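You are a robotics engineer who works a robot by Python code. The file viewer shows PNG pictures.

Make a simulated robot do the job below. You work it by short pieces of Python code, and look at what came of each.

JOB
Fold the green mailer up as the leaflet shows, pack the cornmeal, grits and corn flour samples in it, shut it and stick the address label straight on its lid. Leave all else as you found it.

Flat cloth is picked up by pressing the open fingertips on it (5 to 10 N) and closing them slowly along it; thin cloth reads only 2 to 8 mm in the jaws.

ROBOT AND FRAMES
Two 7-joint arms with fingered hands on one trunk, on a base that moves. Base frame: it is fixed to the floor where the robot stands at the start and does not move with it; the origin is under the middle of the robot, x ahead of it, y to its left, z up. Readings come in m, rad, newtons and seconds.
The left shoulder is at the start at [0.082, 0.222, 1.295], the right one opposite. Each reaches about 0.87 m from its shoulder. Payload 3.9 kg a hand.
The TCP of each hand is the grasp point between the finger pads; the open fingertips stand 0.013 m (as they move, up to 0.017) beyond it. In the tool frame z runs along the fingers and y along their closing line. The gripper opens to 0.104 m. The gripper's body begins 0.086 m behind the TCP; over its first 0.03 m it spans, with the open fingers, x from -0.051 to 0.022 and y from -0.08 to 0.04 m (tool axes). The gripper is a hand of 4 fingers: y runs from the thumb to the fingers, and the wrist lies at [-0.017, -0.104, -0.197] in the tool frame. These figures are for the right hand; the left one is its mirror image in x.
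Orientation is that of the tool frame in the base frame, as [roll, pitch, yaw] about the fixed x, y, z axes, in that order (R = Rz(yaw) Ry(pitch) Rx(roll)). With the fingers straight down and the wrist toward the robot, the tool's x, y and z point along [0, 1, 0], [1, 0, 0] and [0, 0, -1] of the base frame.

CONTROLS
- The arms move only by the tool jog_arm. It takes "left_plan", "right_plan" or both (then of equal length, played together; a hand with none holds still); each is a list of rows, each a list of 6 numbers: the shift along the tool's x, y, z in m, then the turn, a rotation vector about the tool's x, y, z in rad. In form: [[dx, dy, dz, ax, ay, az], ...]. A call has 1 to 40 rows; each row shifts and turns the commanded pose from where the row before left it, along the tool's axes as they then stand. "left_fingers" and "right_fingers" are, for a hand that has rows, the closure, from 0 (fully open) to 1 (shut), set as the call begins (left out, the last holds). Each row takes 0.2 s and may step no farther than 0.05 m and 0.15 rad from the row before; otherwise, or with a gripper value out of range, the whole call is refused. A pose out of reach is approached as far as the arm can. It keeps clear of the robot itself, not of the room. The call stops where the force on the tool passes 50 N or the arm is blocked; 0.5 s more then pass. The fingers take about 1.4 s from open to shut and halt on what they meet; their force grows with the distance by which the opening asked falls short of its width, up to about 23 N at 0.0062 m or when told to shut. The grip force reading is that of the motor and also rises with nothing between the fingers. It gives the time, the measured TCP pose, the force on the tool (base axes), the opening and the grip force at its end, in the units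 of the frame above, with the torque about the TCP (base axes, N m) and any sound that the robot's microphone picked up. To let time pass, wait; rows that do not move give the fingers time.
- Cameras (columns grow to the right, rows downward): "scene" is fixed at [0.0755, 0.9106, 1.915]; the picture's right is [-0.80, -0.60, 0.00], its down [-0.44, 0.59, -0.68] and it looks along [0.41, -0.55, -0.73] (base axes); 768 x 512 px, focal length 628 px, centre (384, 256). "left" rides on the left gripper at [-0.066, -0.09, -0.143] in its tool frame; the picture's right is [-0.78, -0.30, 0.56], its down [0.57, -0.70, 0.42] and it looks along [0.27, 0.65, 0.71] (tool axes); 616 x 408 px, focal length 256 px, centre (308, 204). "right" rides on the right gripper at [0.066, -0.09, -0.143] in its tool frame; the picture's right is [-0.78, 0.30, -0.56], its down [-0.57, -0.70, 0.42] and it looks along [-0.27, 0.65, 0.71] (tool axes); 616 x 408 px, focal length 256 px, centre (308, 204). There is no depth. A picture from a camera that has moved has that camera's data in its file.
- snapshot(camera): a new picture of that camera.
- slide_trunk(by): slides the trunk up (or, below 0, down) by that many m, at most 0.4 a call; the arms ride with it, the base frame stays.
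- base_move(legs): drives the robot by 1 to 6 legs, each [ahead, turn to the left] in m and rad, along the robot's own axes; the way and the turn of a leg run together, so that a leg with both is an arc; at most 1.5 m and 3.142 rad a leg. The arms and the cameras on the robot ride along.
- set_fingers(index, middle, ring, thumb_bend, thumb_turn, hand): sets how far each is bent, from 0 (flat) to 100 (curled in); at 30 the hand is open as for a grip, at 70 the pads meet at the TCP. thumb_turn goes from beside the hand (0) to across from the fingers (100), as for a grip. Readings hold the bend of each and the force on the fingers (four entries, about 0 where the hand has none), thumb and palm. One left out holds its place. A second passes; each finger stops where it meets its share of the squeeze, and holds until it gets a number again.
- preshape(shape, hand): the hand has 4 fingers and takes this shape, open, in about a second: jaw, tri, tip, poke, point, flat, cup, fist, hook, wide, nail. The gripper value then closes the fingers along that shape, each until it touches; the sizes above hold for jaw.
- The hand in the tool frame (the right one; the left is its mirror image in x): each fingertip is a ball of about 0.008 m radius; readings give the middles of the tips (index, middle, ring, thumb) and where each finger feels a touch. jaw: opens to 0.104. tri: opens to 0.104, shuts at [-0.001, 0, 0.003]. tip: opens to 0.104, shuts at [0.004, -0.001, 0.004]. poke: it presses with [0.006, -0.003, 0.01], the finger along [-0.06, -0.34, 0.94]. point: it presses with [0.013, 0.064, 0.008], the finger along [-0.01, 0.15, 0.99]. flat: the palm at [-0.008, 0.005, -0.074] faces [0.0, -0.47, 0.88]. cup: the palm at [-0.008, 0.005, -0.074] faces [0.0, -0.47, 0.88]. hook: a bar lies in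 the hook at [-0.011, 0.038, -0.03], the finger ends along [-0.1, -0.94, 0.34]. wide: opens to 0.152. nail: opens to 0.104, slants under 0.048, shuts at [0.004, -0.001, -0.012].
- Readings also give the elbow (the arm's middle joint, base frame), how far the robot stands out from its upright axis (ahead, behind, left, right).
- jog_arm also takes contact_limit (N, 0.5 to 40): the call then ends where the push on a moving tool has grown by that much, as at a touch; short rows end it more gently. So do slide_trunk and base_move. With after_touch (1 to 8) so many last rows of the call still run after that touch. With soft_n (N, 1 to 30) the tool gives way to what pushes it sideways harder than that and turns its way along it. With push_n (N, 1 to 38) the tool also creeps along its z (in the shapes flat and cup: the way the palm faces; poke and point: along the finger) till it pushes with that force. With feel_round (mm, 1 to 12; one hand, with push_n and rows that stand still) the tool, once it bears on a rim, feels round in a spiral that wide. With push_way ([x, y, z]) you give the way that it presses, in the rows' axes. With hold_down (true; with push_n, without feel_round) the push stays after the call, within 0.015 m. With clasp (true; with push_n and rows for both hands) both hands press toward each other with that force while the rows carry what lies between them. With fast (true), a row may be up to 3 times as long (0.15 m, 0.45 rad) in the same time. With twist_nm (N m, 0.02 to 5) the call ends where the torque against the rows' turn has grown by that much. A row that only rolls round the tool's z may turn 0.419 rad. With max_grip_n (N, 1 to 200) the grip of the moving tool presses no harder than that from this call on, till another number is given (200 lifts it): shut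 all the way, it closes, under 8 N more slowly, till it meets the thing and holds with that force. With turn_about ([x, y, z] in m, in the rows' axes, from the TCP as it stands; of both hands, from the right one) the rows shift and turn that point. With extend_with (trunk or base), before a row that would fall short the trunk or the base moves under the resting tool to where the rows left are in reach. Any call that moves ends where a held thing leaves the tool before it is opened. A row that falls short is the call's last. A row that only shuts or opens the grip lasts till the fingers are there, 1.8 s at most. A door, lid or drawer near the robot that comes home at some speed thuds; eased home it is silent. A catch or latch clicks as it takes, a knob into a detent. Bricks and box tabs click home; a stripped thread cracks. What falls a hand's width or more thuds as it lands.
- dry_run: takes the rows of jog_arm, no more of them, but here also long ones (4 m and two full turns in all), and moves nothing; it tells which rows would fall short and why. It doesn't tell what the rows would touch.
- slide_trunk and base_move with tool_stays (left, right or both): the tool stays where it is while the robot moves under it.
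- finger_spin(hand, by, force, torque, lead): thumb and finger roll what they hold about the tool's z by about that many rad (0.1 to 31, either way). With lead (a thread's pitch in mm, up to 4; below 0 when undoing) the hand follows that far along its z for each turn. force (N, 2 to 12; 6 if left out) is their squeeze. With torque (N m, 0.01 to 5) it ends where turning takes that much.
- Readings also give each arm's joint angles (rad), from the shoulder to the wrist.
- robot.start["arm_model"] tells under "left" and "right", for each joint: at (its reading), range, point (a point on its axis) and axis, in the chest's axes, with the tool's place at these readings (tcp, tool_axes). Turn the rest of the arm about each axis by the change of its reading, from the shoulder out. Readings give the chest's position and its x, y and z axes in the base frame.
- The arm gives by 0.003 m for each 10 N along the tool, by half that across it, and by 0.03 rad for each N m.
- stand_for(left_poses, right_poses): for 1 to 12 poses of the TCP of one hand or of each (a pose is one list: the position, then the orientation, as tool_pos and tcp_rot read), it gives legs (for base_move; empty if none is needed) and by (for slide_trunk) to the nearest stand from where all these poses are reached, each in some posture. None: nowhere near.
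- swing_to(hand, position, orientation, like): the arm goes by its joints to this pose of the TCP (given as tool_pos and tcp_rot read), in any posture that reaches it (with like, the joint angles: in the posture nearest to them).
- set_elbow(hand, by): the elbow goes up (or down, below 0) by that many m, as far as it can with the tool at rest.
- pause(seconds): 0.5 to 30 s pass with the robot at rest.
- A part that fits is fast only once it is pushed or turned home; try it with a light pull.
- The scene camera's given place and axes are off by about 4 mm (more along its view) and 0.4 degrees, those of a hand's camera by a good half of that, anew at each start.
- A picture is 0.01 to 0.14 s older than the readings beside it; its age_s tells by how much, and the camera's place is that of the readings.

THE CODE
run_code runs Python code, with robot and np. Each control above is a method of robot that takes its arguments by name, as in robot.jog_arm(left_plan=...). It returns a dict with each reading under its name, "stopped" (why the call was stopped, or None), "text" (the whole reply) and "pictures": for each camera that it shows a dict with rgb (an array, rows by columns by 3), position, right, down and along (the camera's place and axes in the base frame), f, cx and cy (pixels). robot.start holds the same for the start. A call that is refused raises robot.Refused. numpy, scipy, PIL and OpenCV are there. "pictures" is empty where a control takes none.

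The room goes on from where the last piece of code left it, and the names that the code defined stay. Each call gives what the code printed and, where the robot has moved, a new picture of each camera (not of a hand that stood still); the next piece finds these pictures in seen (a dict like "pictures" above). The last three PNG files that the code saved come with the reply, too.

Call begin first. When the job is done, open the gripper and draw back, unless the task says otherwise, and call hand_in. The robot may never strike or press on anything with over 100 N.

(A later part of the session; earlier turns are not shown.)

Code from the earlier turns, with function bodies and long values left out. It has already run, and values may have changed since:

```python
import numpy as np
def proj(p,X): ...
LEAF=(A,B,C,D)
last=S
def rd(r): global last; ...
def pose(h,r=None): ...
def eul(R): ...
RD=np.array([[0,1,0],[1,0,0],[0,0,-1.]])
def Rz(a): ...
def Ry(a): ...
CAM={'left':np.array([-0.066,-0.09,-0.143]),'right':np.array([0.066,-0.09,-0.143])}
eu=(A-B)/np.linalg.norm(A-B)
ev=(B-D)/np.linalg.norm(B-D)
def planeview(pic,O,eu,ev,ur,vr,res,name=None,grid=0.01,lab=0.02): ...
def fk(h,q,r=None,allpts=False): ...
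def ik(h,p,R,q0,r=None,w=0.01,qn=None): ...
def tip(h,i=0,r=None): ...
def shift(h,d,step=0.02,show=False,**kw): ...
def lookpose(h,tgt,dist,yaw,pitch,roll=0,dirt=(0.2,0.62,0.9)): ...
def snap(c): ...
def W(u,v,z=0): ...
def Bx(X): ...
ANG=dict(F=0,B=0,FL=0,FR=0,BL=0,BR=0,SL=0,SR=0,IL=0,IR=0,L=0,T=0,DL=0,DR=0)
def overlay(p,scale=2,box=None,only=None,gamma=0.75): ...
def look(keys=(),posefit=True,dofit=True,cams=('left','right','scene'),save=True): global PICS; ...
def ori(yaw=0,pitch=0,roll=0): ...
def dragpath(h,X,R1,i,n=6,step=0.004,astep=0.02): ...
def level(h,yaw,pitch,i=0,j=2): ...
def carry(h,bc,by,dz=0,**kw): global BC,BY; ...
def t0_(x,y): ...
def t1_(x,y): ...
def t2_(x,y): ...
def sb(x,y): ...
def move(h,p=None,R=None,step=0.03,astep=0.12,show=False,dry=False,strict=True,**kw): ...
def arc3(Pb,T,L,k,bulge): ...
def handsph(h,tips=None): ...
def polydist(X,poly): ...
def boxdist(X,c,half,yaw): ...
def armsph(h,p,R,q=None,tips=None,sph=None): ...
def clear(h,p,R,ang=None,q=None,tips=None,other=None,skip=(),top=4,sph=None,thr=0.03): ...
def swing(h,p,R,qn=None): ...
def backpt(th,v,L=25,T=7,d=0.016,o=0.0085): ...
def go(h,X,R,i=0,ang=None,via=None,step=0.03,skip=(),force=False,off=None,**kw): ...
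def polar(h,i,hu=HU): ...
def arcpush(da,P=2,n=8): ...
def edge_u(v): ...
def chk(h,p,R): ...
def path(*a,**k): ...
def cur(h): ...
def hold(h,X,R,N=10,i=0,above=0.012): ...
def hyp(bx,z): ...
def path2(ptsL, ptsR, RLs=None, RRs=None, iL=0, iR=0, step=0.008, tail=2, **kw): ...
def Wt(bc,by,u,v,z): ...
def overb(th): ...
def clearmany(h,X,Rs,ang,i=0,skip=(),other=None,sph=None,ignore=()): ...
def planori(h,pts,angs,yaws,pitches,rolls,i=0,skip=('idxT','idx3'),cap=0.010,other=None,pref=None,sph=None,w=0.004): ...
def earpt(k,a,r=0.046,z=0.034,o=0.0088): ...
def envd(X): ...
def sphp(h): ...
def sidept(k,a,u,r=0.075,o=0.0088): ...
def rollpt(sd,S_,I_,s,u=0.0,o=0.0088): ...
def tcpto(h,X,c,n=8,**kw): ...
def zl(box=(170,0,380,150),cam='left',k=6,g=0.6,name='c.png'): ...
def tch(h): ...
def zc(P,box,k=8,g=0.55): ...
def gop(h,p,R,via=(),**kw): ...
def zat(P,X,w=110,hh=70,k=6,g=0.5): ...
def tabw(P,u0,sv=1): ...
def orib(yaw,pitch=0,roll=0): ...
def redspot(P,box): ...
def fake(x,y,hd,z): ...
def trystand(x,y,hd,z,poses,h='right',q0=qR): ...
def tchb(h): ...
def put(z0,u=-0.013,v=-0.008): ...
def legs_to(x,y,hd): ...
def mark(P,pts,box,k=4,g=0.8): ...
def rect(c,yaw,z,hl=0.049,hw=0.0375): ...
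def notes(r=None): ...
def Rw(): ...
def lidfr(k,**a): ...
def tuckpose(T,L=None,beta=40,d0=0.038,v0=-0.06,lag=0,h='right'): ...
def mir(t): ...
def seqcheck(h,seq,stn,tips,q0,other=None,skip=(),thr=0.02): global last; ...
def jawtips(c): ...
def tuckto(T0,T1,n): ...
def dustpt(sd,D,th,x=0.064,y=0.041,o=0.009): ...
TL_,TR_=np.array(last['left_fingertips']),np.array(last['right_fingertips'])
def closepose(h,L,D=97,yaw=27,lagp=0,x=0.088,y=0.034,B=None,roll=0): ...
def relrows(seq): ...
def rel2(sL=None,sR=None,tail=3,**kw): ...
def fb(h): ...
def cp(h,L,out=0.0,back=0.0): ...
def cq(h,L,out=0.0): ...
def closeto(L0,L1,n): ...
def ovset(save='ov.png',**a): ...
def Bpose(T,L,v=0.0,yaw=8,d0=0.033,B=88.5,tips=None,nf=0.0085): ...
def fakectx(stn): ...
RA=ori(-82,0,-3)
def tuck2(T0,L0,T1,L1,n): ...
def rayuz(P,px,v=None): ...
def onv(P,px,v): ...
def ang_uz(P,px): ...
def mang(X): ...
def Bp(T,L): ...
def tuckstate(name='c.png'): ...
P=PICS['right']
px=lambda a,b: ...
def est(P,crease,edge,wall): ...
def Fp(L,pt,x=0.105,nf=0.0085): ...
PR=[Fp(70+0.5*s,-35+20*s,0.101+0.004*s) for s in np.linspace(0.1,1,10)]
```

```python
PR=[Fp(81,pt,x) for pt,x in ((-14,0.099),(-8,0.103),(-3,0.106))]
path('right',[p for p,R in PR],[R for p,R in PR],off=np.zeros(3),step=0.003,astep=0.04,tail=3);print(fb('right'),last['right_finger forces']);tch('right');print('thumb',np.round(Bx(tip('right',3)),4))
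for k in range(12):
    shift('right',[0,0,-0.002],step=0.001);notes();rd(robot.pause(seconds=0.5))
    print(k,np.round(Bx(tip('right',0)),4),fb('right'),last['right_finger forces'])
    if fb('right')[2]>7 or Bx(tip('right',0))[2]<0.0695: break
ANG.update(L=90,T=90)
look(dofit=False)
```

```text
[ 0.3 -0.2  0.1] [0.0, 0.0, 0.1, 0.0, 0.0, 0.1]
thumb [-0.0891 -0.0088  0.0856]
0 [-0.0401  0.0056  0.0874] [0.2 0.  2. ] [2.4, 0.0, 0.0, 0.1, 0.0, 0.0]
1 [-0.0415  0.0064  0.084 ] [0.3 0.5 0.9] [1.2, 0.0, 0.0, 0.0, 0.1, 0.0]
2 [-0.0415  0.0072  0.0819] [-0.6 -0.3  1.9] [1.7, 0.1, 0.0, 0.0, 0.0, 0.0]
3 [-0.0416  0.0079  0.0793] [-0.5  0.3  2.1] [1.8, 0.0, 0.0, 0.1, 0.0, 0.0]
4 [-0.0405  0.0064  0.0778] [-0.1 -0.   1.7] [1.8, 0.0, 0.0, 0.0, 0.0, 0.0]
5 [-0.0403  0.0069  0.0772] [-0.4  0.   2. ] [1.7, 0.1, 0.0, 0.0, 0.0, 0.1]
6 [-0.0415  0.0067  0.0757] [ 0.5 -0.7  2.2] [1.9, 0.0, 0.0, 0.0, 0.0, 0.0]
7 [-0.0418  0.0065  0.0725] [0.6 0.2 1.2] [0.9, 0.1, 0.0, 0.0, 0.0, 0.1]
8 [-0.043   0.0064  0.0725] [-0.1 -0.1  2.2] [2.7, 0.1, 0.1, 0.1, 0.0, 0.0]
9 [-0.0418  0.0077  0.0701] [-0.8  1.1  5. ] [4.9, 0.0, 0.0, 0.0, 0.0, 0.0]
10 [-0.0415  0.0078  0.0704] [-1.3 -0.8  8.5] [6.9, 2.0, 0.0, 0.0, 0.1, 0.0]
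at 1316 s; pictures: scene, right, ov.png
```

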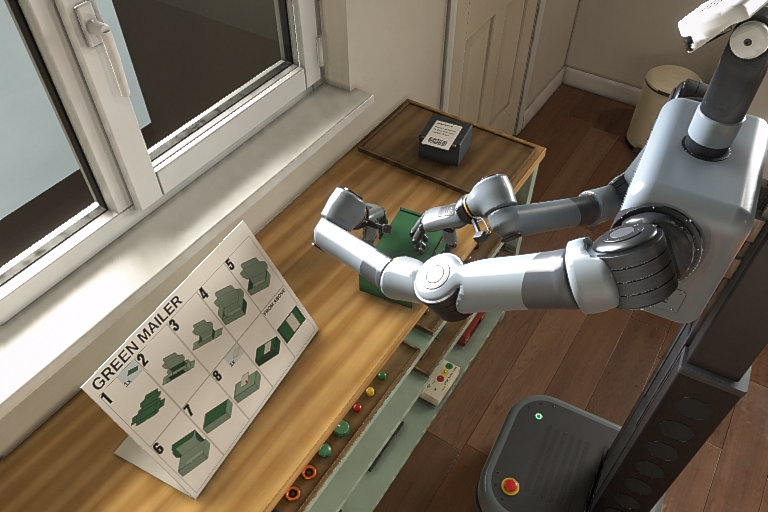

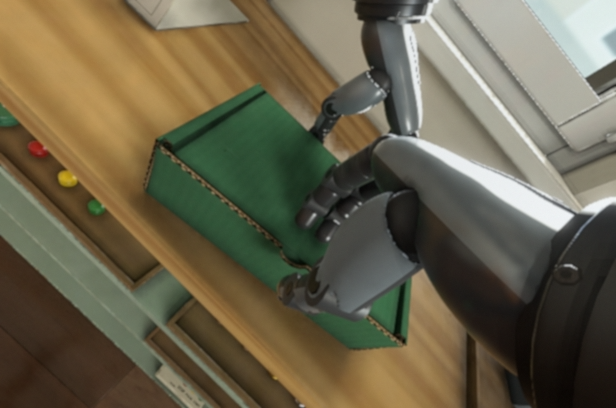

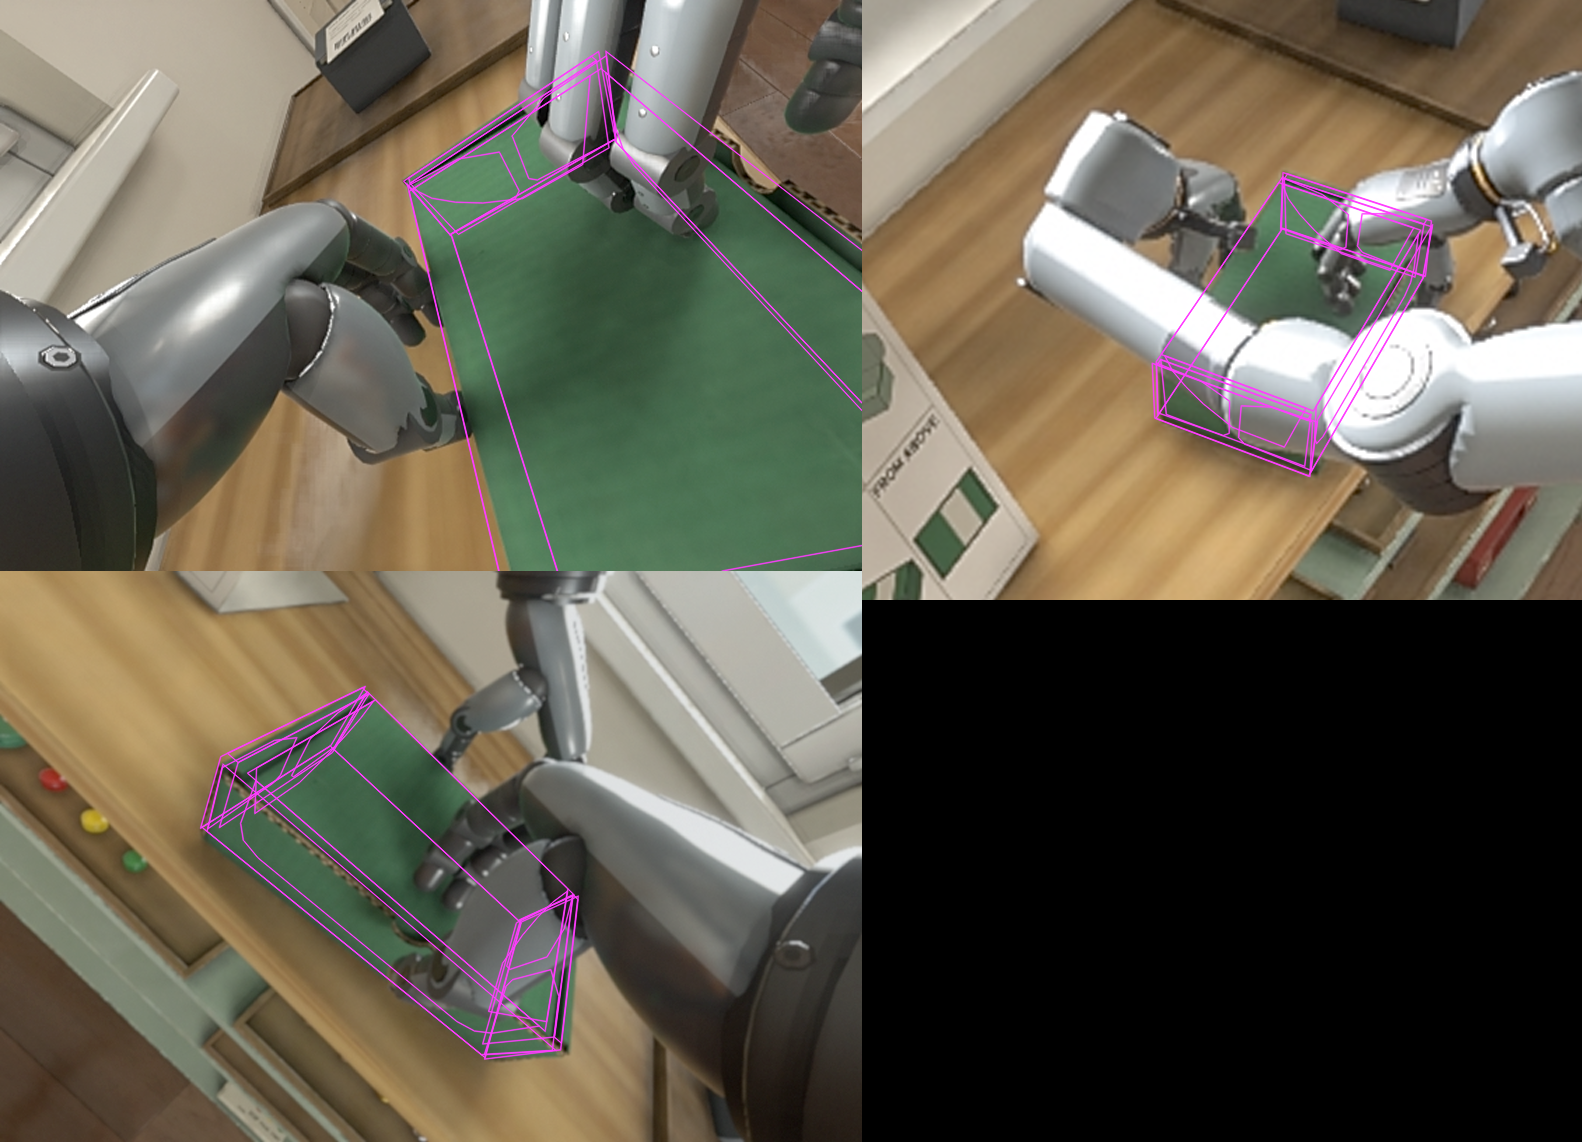

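```python
rd(robot.pause(seconds=8));print(fb('right'))
for k in range(6):
    shift('right',[0,0,0.002],step=0.001);notes();rd(robot.pause(seconds=0.5))
    print(k,np.round(Bx(tip('right',0)),4),fb('right'),last['right_finger forces'])
shift('right',[0,0,0.03]);notes()
go('left',W(0.095,-0.02,0.05),RA,i=0,force=True)
go('left',W(0.09,0.0,0.12),RA,i=0,force=True)
gop('left',W(-0.03,0.2,0.13),ori(-60,-15),force=True)
gop('right',W(-0.03,-0.2,0.13),ori(50,-15),via=[W(-0.07,-0.03,0.14)],force=True)
look(('L','F'))
```

```text
[-1.3 -0.8  8.7]
0 [-0.0405  0.006   0.071 ] [-1.4  0.4  6.8] [6.7, 0.0, 0.0, 0.0, 0.0, 0.0]
1 [-0.0396  0.006   0.0715] [-0.8  0.4  2.9] [1.8, 1.3, 0.0, 0.1, 0.1, 0.0]
2 [-0.04    0.0066  0.0717] [ 0.  -0.1 -0.1] [0.1, 0.1, 0.0, 0.0, 0.0, 0.1]
3 [-0.0391  0.0068  0.0757] [ 0.1 -0.4 -0.3] [0.0, 0.0, 0.0, 0.0, 0.0, 0.0]
4 [-0.04    0.006   0.0769] [ 0.3 -0.5 -0.1] [0.1, 0.0, 0.0, 0.1, 0.1, 0.0]
5 [-0.0406  0.0064  0.0781] [ 0.1 -0.2 -0.1] [0.0, 0.1, 0.1, 0.0, 0.0, 0.0]
BC [0.636  0.0664 0.8   ] BY 12.60 moved [-3.  -2.5] {'L': 90.0, 'F': 100.0}
at 1340 s; pictures: scene, right, left, ov.png
```

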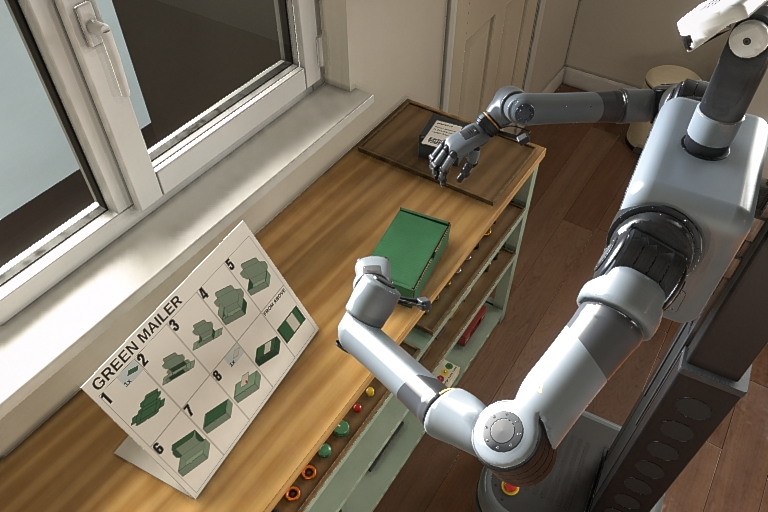

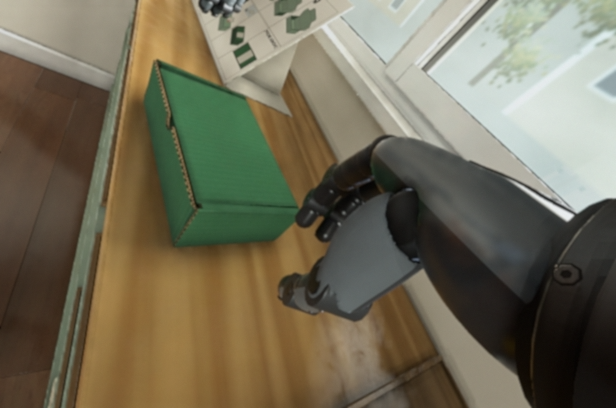

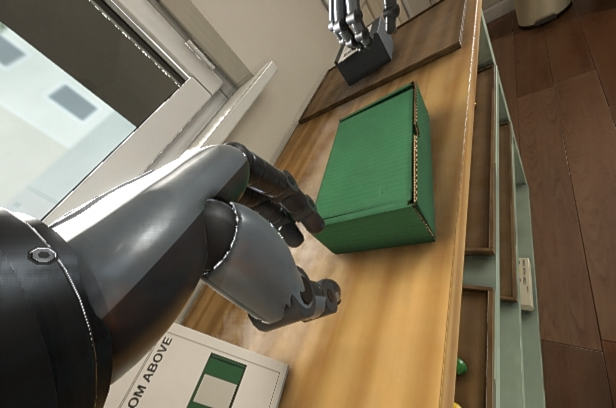

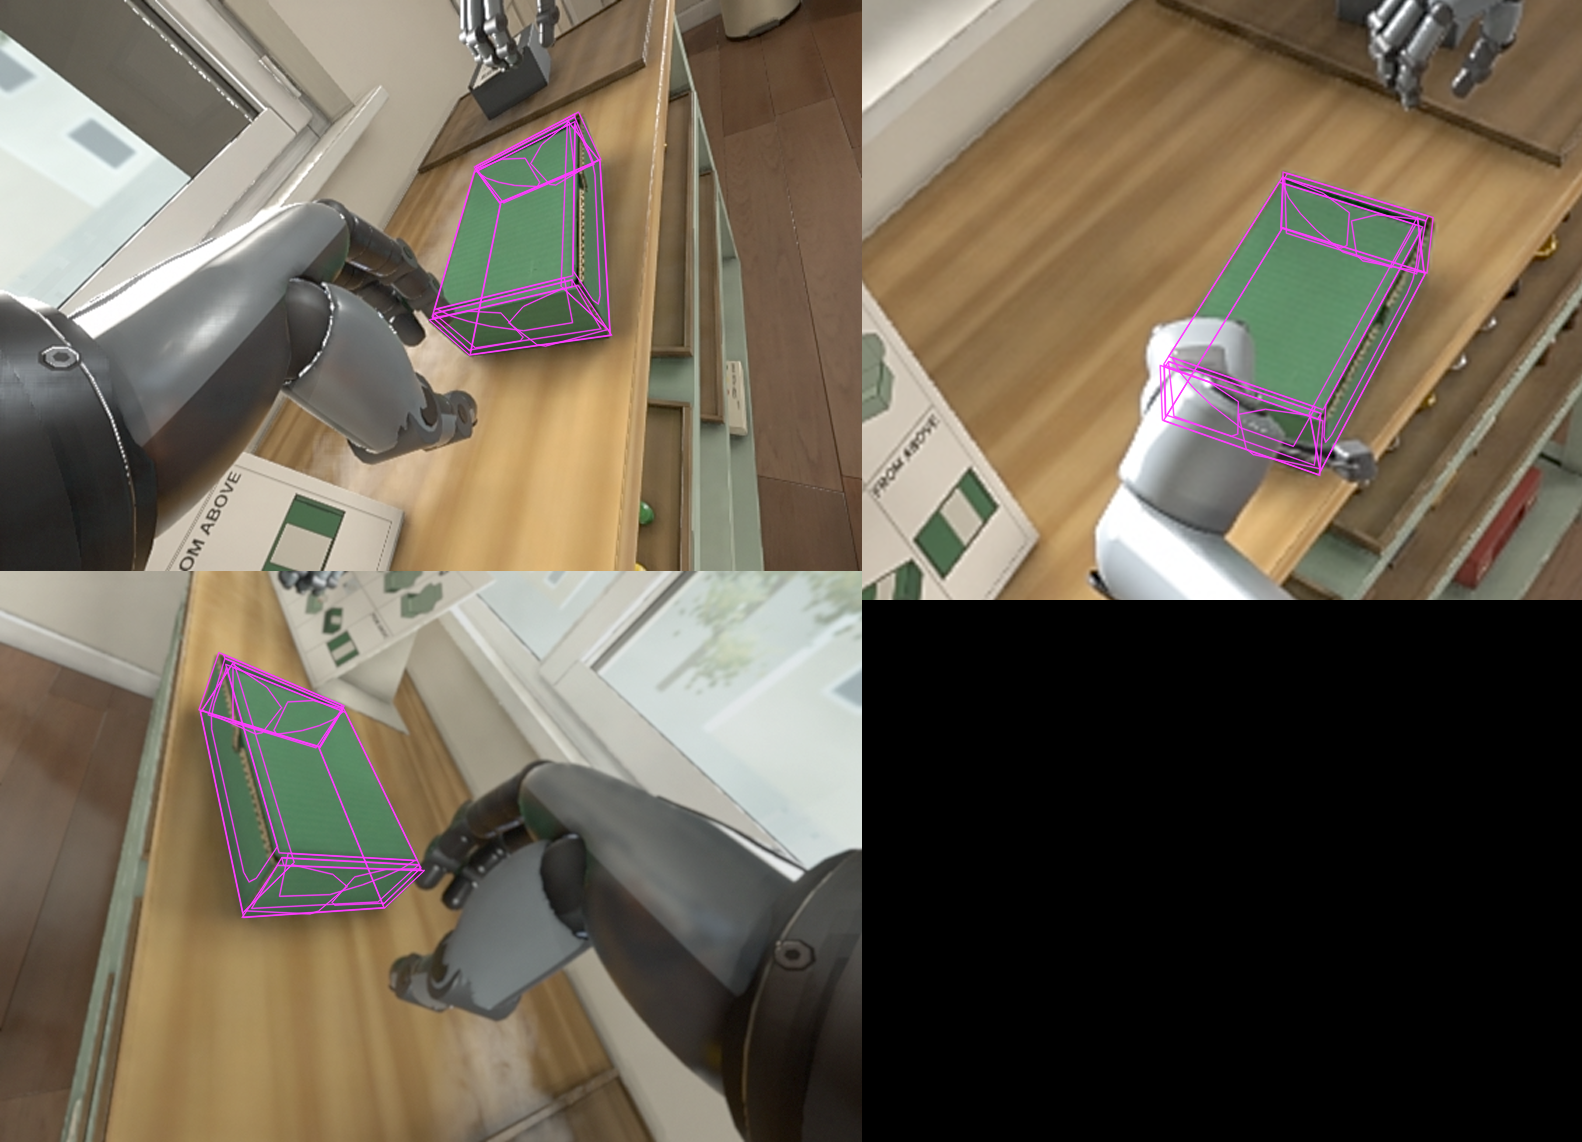

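```python
ANG.update(F=87,L=90,T=86,DL=90,DR=90)
print(LEAF)
tg=np.array(LEAF[0])*0.7+np.array(LEAF[1])*0.15+np.array(LEAF[2])*0.15
sph=handsph('left');q0=np.array(last['left_joint angles'])
for yaw in (0,20,35):
  for pitch in (-10,-25):
    for dist in (0.27,0.32):
        p,R=lookpose('left',tg,dist,yaw,pitch);q,e1,e2=ik('left',p,R,q0)
        print(yaw,pitch,dist,np.round(p,3),round(e1,3),round(q[3],2),clear('left',p,R,None,q,other=cur('right'),sph=sph,thr=0.03))
```

```text
(array([0.68166732, 0.33660656, 0.8       ]), array([0.6138047 , 0.75334004, 0.8       ]), array([0.83086007, 0.36090173, 1.0632074 ]), array([0.76605797, 0.7781336 , 1.05984137]))
0 -10 0.27 [0.598 0.499 0.904] 0.0 1.82 
0 -10 0.32 [0.562 0.5   0.939] 0.0 1.98 
0 -25 0.27 [0.584 0.496 0.882] 0.0 1.7 
0 -25 0.32 [0.541 0.495 0.907] 0.0 1.84 
20 -10 0.27 [0.571 0.46  0.904] 0.0 2.04 
20 -10 0.32 [0.537 0.449 0.939] 0.0 2.23 
20 -25 0.27 [0.559 0.452 0.882] 0.0 1.96 
20 -25 0.32 [0.518 0.437 0.907] 0.0 2.14 
35 -10 0.27 [0.56  0.426 0.904] 0.0 2.08 
35 -10 0.32 [0.53  0.407 0.939] 0.0 2.27 
35 -25 0.27 [0.551 0.416 0.882] 0.0 1.95 
35 -25 0.32 [0.515 0.391 0.907] 0.0 2.11
at 1340 s; pictures: none, as the robot has not moved
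```

```python
p,R=lookpose('left',tg,0.28,20,-20)
gop('left',p,R,via=[W(-0.04,0.27,0.14)])
P=snap('left')
A0,A1,A2,A3=[np.array(x) for x in LEAF]
eu=(A0-A1)/np.linalg.norm(A0-A1);ev=(A1-A3);ev-=eu*(ev@eu);ev/=np.linalg.norm(ev)
planeview(P,A3,eu,ev,(0.14,0.44),(0.14,0.32),0.00022,'a.png',grid=0)
print(np.round(last['left_joint angles'],2))
```

```text
warn s=0.78  0.006 0.077
Traceback (most recent call last):
  File "code174", line 2, in <module>
    gop('left',p,R,via=[W(-0.04,0.27,0.14)])
    ~~~^^^^^^^^^^^^^^^^^^^^^^^^^^^^^^^^^^^^^
  File "code107", line 3, in gop
    return go(h,p,R,off=[0,0,0],via=list(via),**kw)
  File "code41", line 15, in go
    if not force: raise RuntimeError('not clear')
                  ^^^^^^^^^^^^^^^^^^^^^^^^^^^^^^^
RuntimeError: not clear
at 1340 s; pictures: none, as the robot has not moved
```

```python
def swing2(h,pT,RT,qn,thr=0.04):
    q,e1,e2=ik(h,np.array(pT),RT,np.array(qn,float));q0=np.array(last[h+'_joint angles']);print(np.round(q0,2),'->',np.round(q,2),round(e1,4))
    ok=e1<0.002;oth=cur('left' if h=='right' else 'right')
    for s in np.linspace(0,1,13):
        qq=q0+(q-q0)*s;p_,R_=fk(h,qq);c=clear(h,p_,R_,q=qq,other=oth,top=2,thr=thr)
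        if c: print(np.round(p_,2),c);ok=False
    if ok:
        rd(robot.swing_to(hand=h,position=[float(x) for x in pT],orientation=eul(RT),like=q.tolist()));notes();print(np.round(last[h+'_joint angles'],2))
    return ok
gop('left',W(-0.09,0.25,0.2),pose('left')[1],force=True)
if swing2('left',p+np.array([-0.03,0,0.06]),R,[0.2,0.4,0.3,1.9,0.3,-1.2,0.0]):
    gop('left',p,R)
    P=snap('left')
    A0,A1,A2,A3=[np.array(x) for x in LEAF]
    eu=(A0-A1)/np.linalg.norm(A0-A1);ev=(A1-A3);ev-=eu*(ev@eu);ev/=np.linalg.norm(ev)
    planeview(P,A3,eu,ev,(0.14,0.44),(0.14,0.32),0.00022,'a.png',grid=0)
```

```text
[-0.25  1.48 -0.13  2.03 -0.98  0.64  2.03] -> [-0.23 -0.02  0.09  2.23 -0.24 -1.05  0.27] 0.0
[-0.28  0.25  0.    2.23 -0.21 -1.06  0.55]
at 1346 s; pictures: scene, left, a.png
```

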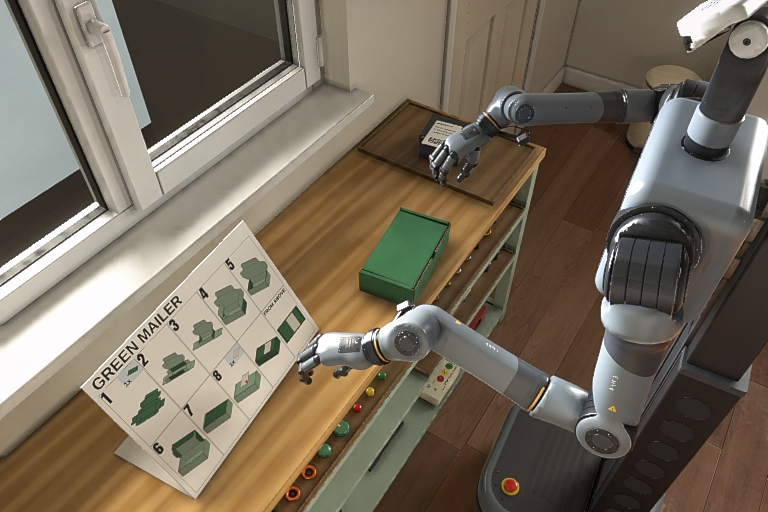

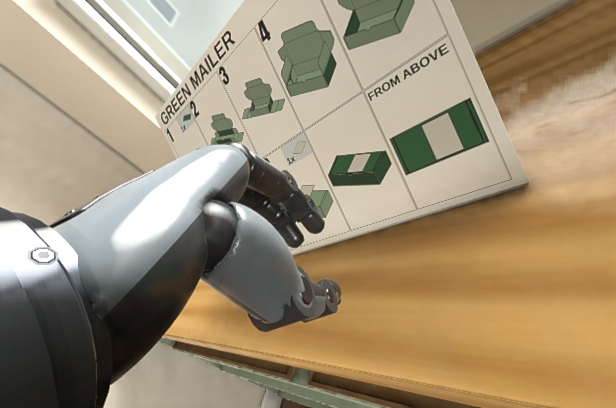

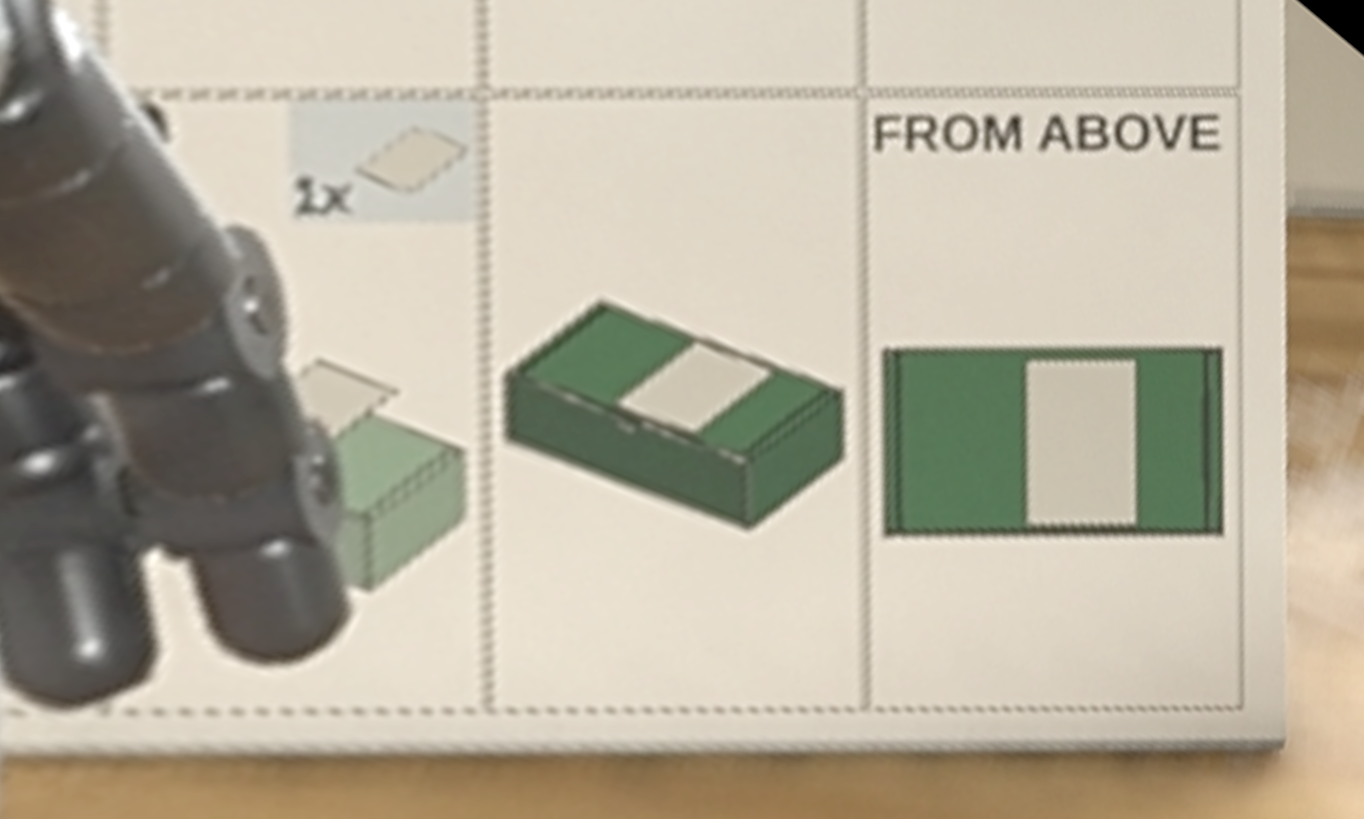

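```python
gop('left',np.array([0.52,0.33,1.0]),orib(-10,-15),force=True)
gop('right',np.array([0.62,-0.2,1.0]),orib(30,-10),force=True)
rd(robot.base_move(legs=[[0.07,-0.12]]));notes();print(last['robot x, y, heading'],pose('left')[0],pose('right')[0])
print(np.round(last['left_joint angles'],2),np.round(last['right_joint angles'],2))
tg=np.array([0.785,-0.285,0.875])
for h in ('left','right'):
  sph=handsph(h);q0=np.array(last[h+'_joint angles'])
  for yaw in ((-30,-50,-70) if h=='left' else (0,-20,-45)):
    for pitch in (-15,-35):
        p,R=lookpose(h,tg,0.26,yaw,pitch);q,e1,e2=ik(h,p,R,q0)
        print(h,yaw,pitch,np.round(p,3),'cam',np.round(p+R@CAM[h],2),round(e1,3),np.round(q,1),clear(h,p,R,None,q,sph=sph,thr=0.02))
```

```text
[0.163, 0.0085, 0.031] [0.6252 0.2852 0.9999] [ 0.6605 -0.2553  1.001 ]
[-0.3   0.66  0.    2.47  0.59 -1.1   0.14] [-0.24  1.13 -0.02  2.38  0.82 -0.92  0.36]
left -30 -15 [ 0.751 -0.156  0.926] cam [ 0.61 -0.18  1.04] 0.0 [ 0.5 -0.2 -0.8  1.3 -0.4 -1.1  0.7] 
left -30 -35 [ 0.739 -0.152  0.899] cam [ 0.57 -0.17  0.96] 0.0 [ 0.3 -0.1 -0.9  1.3 -1.  -0.7  1.2] 
left -50 -15 [ 0.797 -0.152  0.926] cam [ 0.66 -0.13  1.04] 0.0 [ 0.6 -0.2 -0.6  1.2  0.1 -0.9  0.2] 
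left -50 -35 [ 0.787 -0.144  0.899] cam [ 0.62 -0.1   0.96] 0.0 [ 0.3 -0.3 -0.5  1.3  0.  -0.4 -0.1] 
left -70 -15 [ 0.842 -0.165  0.926] cam [ 0.72 -0.1   1.04] 0.0 [ 0.9 -0.1 -0.5  0.9  0.7 -0.8 -0.4] 
left -70 -35 [ 0.835 -0.154  0.899] cam [ 0.7  -0.06  0.96] 0.0 [ 0.7 -0.1 -0.4  1.   1.  -0.6 -0.8] 
right 0 -15 [ 0.741 -0.411  0.926] cam [ 0.61 -0.37  1.04] 0.0 [-0.2  1.1 -0.1  1.9  1.  -0.6  0.1] 
right 0 -35 [ 0.728 -0.413  0.899] cam [ 0.56 -0.38  0.96] 0.0 [-0.3  1.  -0.1  1.8  0.8 -0.   0.1] stand-midT:5 label-idxT:12
right -20 -15 [ 0.7   -0.388  0.926] cam [ 0.59 -0.31  1.04] 0.0 [-0.3  0.8 -0.   2.1  0.3 -0.9  0.6] 
right -20 -35 [ 0.687 -0.386  0.899] cam [ 0.54 -0.3   0.96] 0.0 [-0.4  0.3  0.1  2.   0.1 -0.4  0.2] 
right -45 -15 [ 0.665 -0.342  0.926] cam [ 0.6  -0.22  1.04] 0.0 [-0.2  0.7 -0.3  2.2 -0.2 -1.3  1.2] 
right -45 -35 [ 0.654 -0.335  0.899] cam [ 0.56 -0.2   0.96] 0.0 [-0.4  0.7 -0.4  2.  -0.9 -1.   1.6]
at 1351 s; pictures: scene, right, left
```

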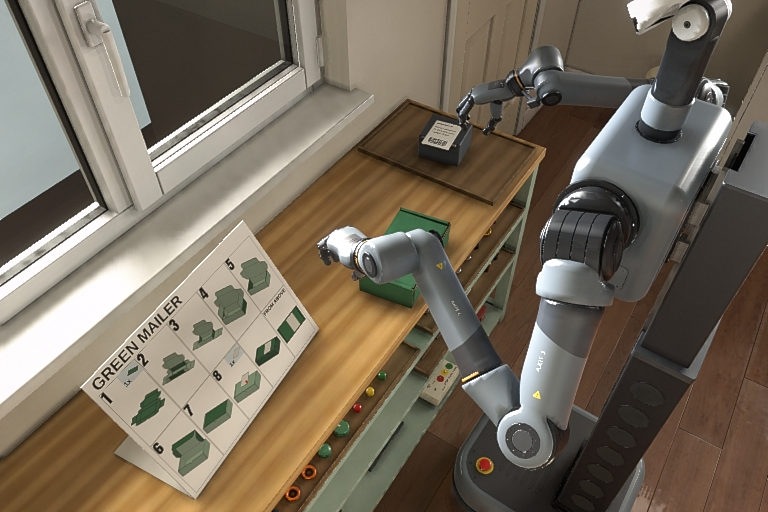

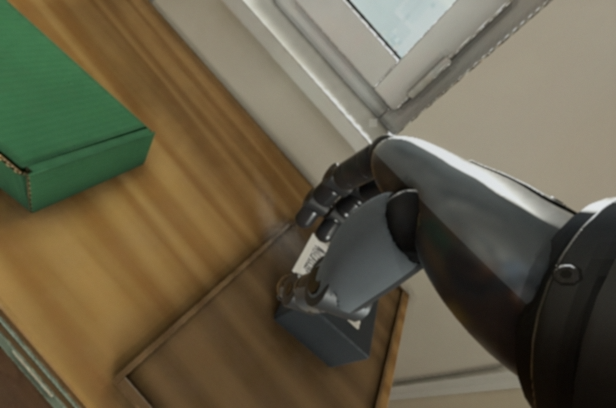

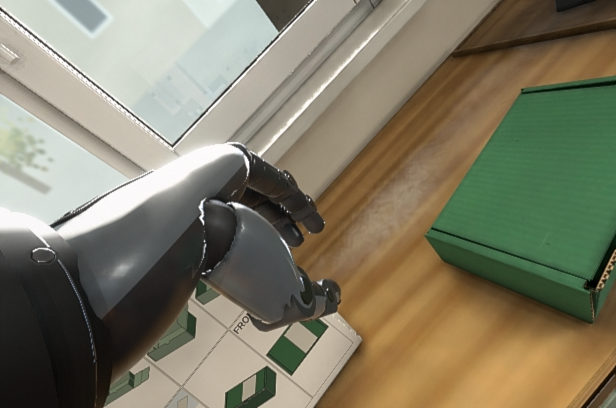

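```python
import inspect
from PIL import Image
P=snap('scene'); Image.fromarray(P['rgb']).resize((1536,1024),Image.LANCZOS).save('s.png')
print(pose('left'),pose('right'))
```

```text
(array([0.6252, 0.2852, 0.9999]), array([[ 0.29341409,  0.9222917 ,  0.25156747],
       [ 0.95598492, -0.28279728, -0.07822102],
       [-0.001     ,  0.26344586, -0.96467366]])) (array([ 0.6605, -0.2553,  1.001 ]), array([[-0.39787708,  0.90344324,  0.15963752],
       [ 0.91743383,  0.39237438,  0.06601154],
       [-0.003     ,  0.17272134, -0.98496616]]))
at 1351 s; pictures: s.png
```

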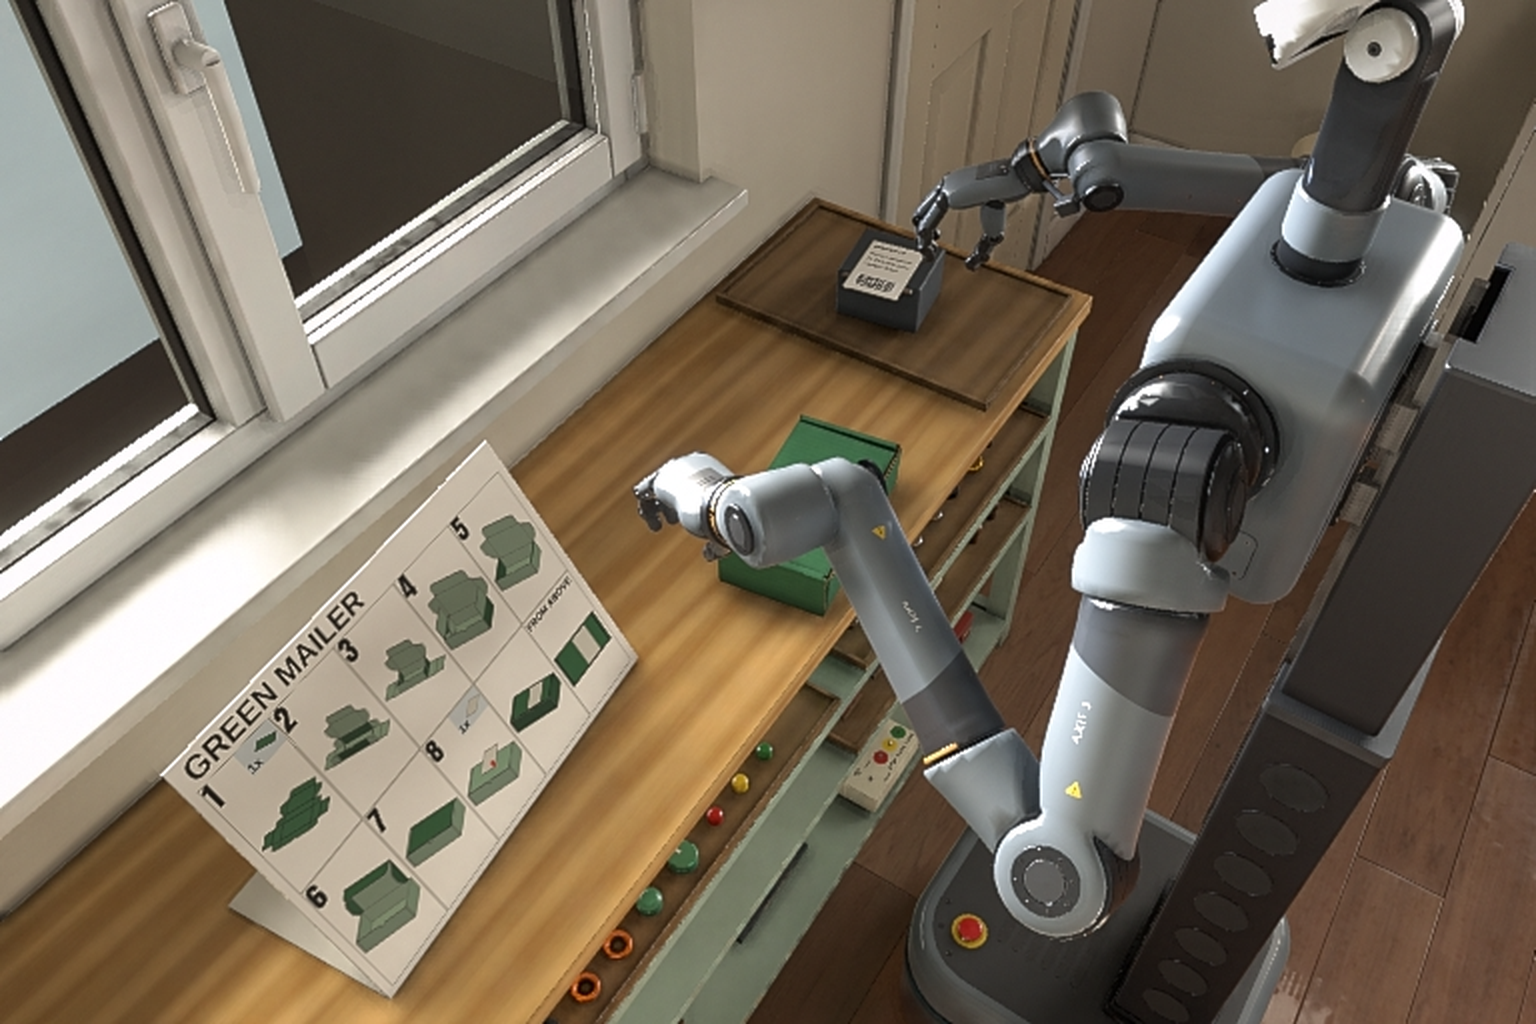

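```python
p,R=pose('right')
gop('right',np.array([0.55,-0.48,1.0]),orib(-25,-10))
print(last['stopped'],pose('right')[0])
tg=np.array([0.785,-0.285,0.875])
pl,Rl=lookpose('left',tg,0.26,-50,-15)
print(pl)
gop('left',pl,Rl,via=[(np.array([0.66,0.05,1.05]),orib(-30,-15))] if False else ())
print(last['stopped'],pose('left')[0])
P1=snap('left'); Image.fromarray(P1['rgb']).resize((1232,816),Image.LANCZOS).save('a.png')
```

```text
None [ 0.5509 -0.4812  1.0012]
[ 0.79733881 -0.15243838  0.92605211]
None [ 0.7964 -0.1526  0.9267]
at 1358 s; pictures: scene, right, left, a.png
```

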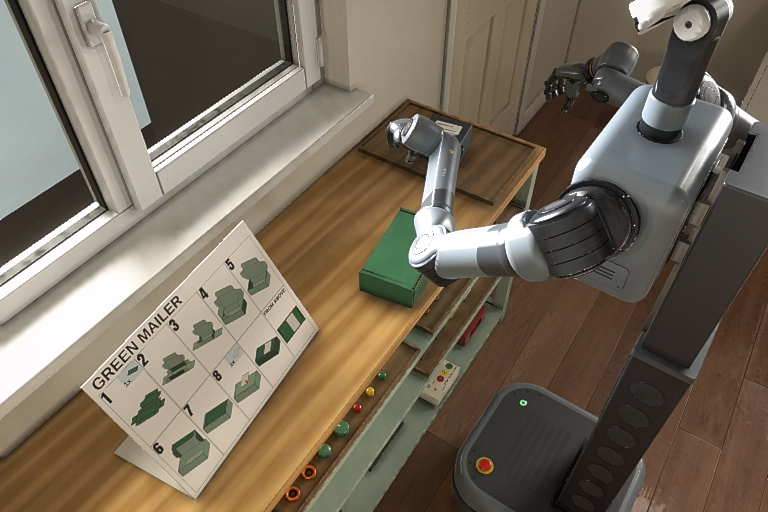

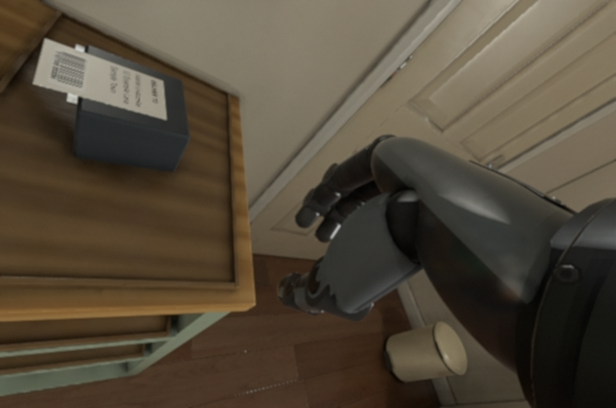

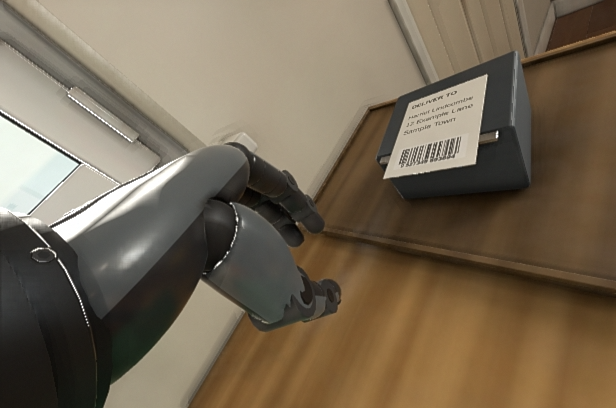

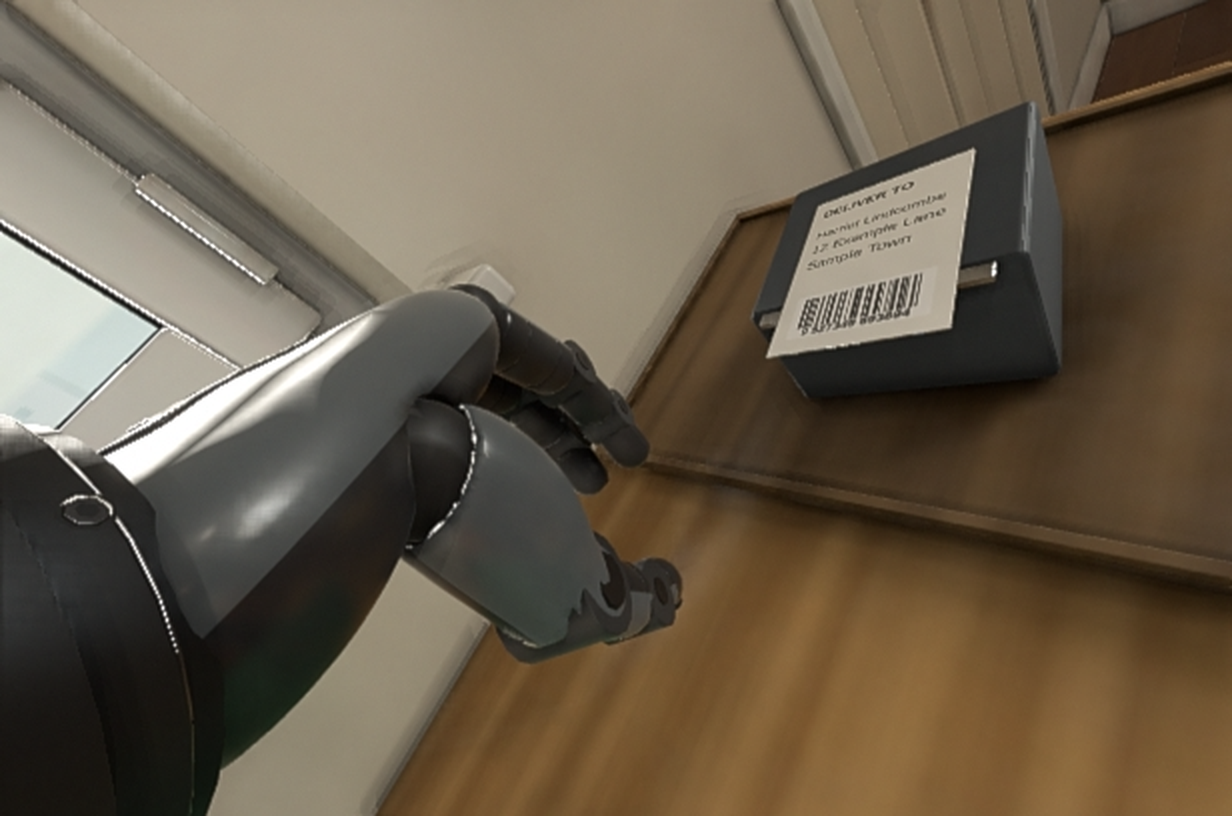

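```python
PR1=snap('right')
Ps=[P1]
for yaw,pit,dist in [(-70,-35,0.25),(-20,-10,0.24)]:
    pl,Rl=lookpose('left',tg,dist,yaw,pit)
    print(pl, clear('left',pl,Rl))
```

```text
[ 0.8382732  -0.16227077  0.89535335] 
[ 0.74731    -0.16998481  0.91800393]
at 1358 s; pictures: none, as the robot has not moved
```

```python
for yaw,pit,dist in [(-70,-35,0.25),(-20,-10,0.24)]:
    pl,Rl=lookpose('left',tg,dist,yaw,pit)
    gop('left',pl,Rl)
    print(last['stopped'],pose('left')[0],last.get('left',{}) if False else '')
    Ps.append(snap('left'))
def crop(P,X,half=90,k=6):
    u,v=proj(P,np.array(X))[:2] if np.ndim(proj(P,np.array(X)))==1 else proj(P,np.array(X))[0][:2]
    return u,v
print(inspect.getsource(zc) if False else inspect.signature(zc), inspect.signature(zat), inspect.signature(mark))
for i,P in enumerate(Ps):
    print(proj(P,np.array([0.793,-0.32,0.882])))
    Image.fromarray(P['rgb']).resize((1232,816),Image.LANCZOS).save(f'a{i}.png')
```

```text
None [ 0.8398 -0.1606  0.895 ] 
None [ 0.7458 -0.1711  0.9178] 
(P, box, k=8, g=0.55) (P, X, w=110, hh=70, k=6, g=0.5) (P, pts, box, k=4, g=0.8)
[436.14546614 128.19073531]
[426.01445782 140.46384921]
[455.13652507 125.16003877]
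at 1362 s; pictures: scene, left, a0.png, a1.png, a2.png
```

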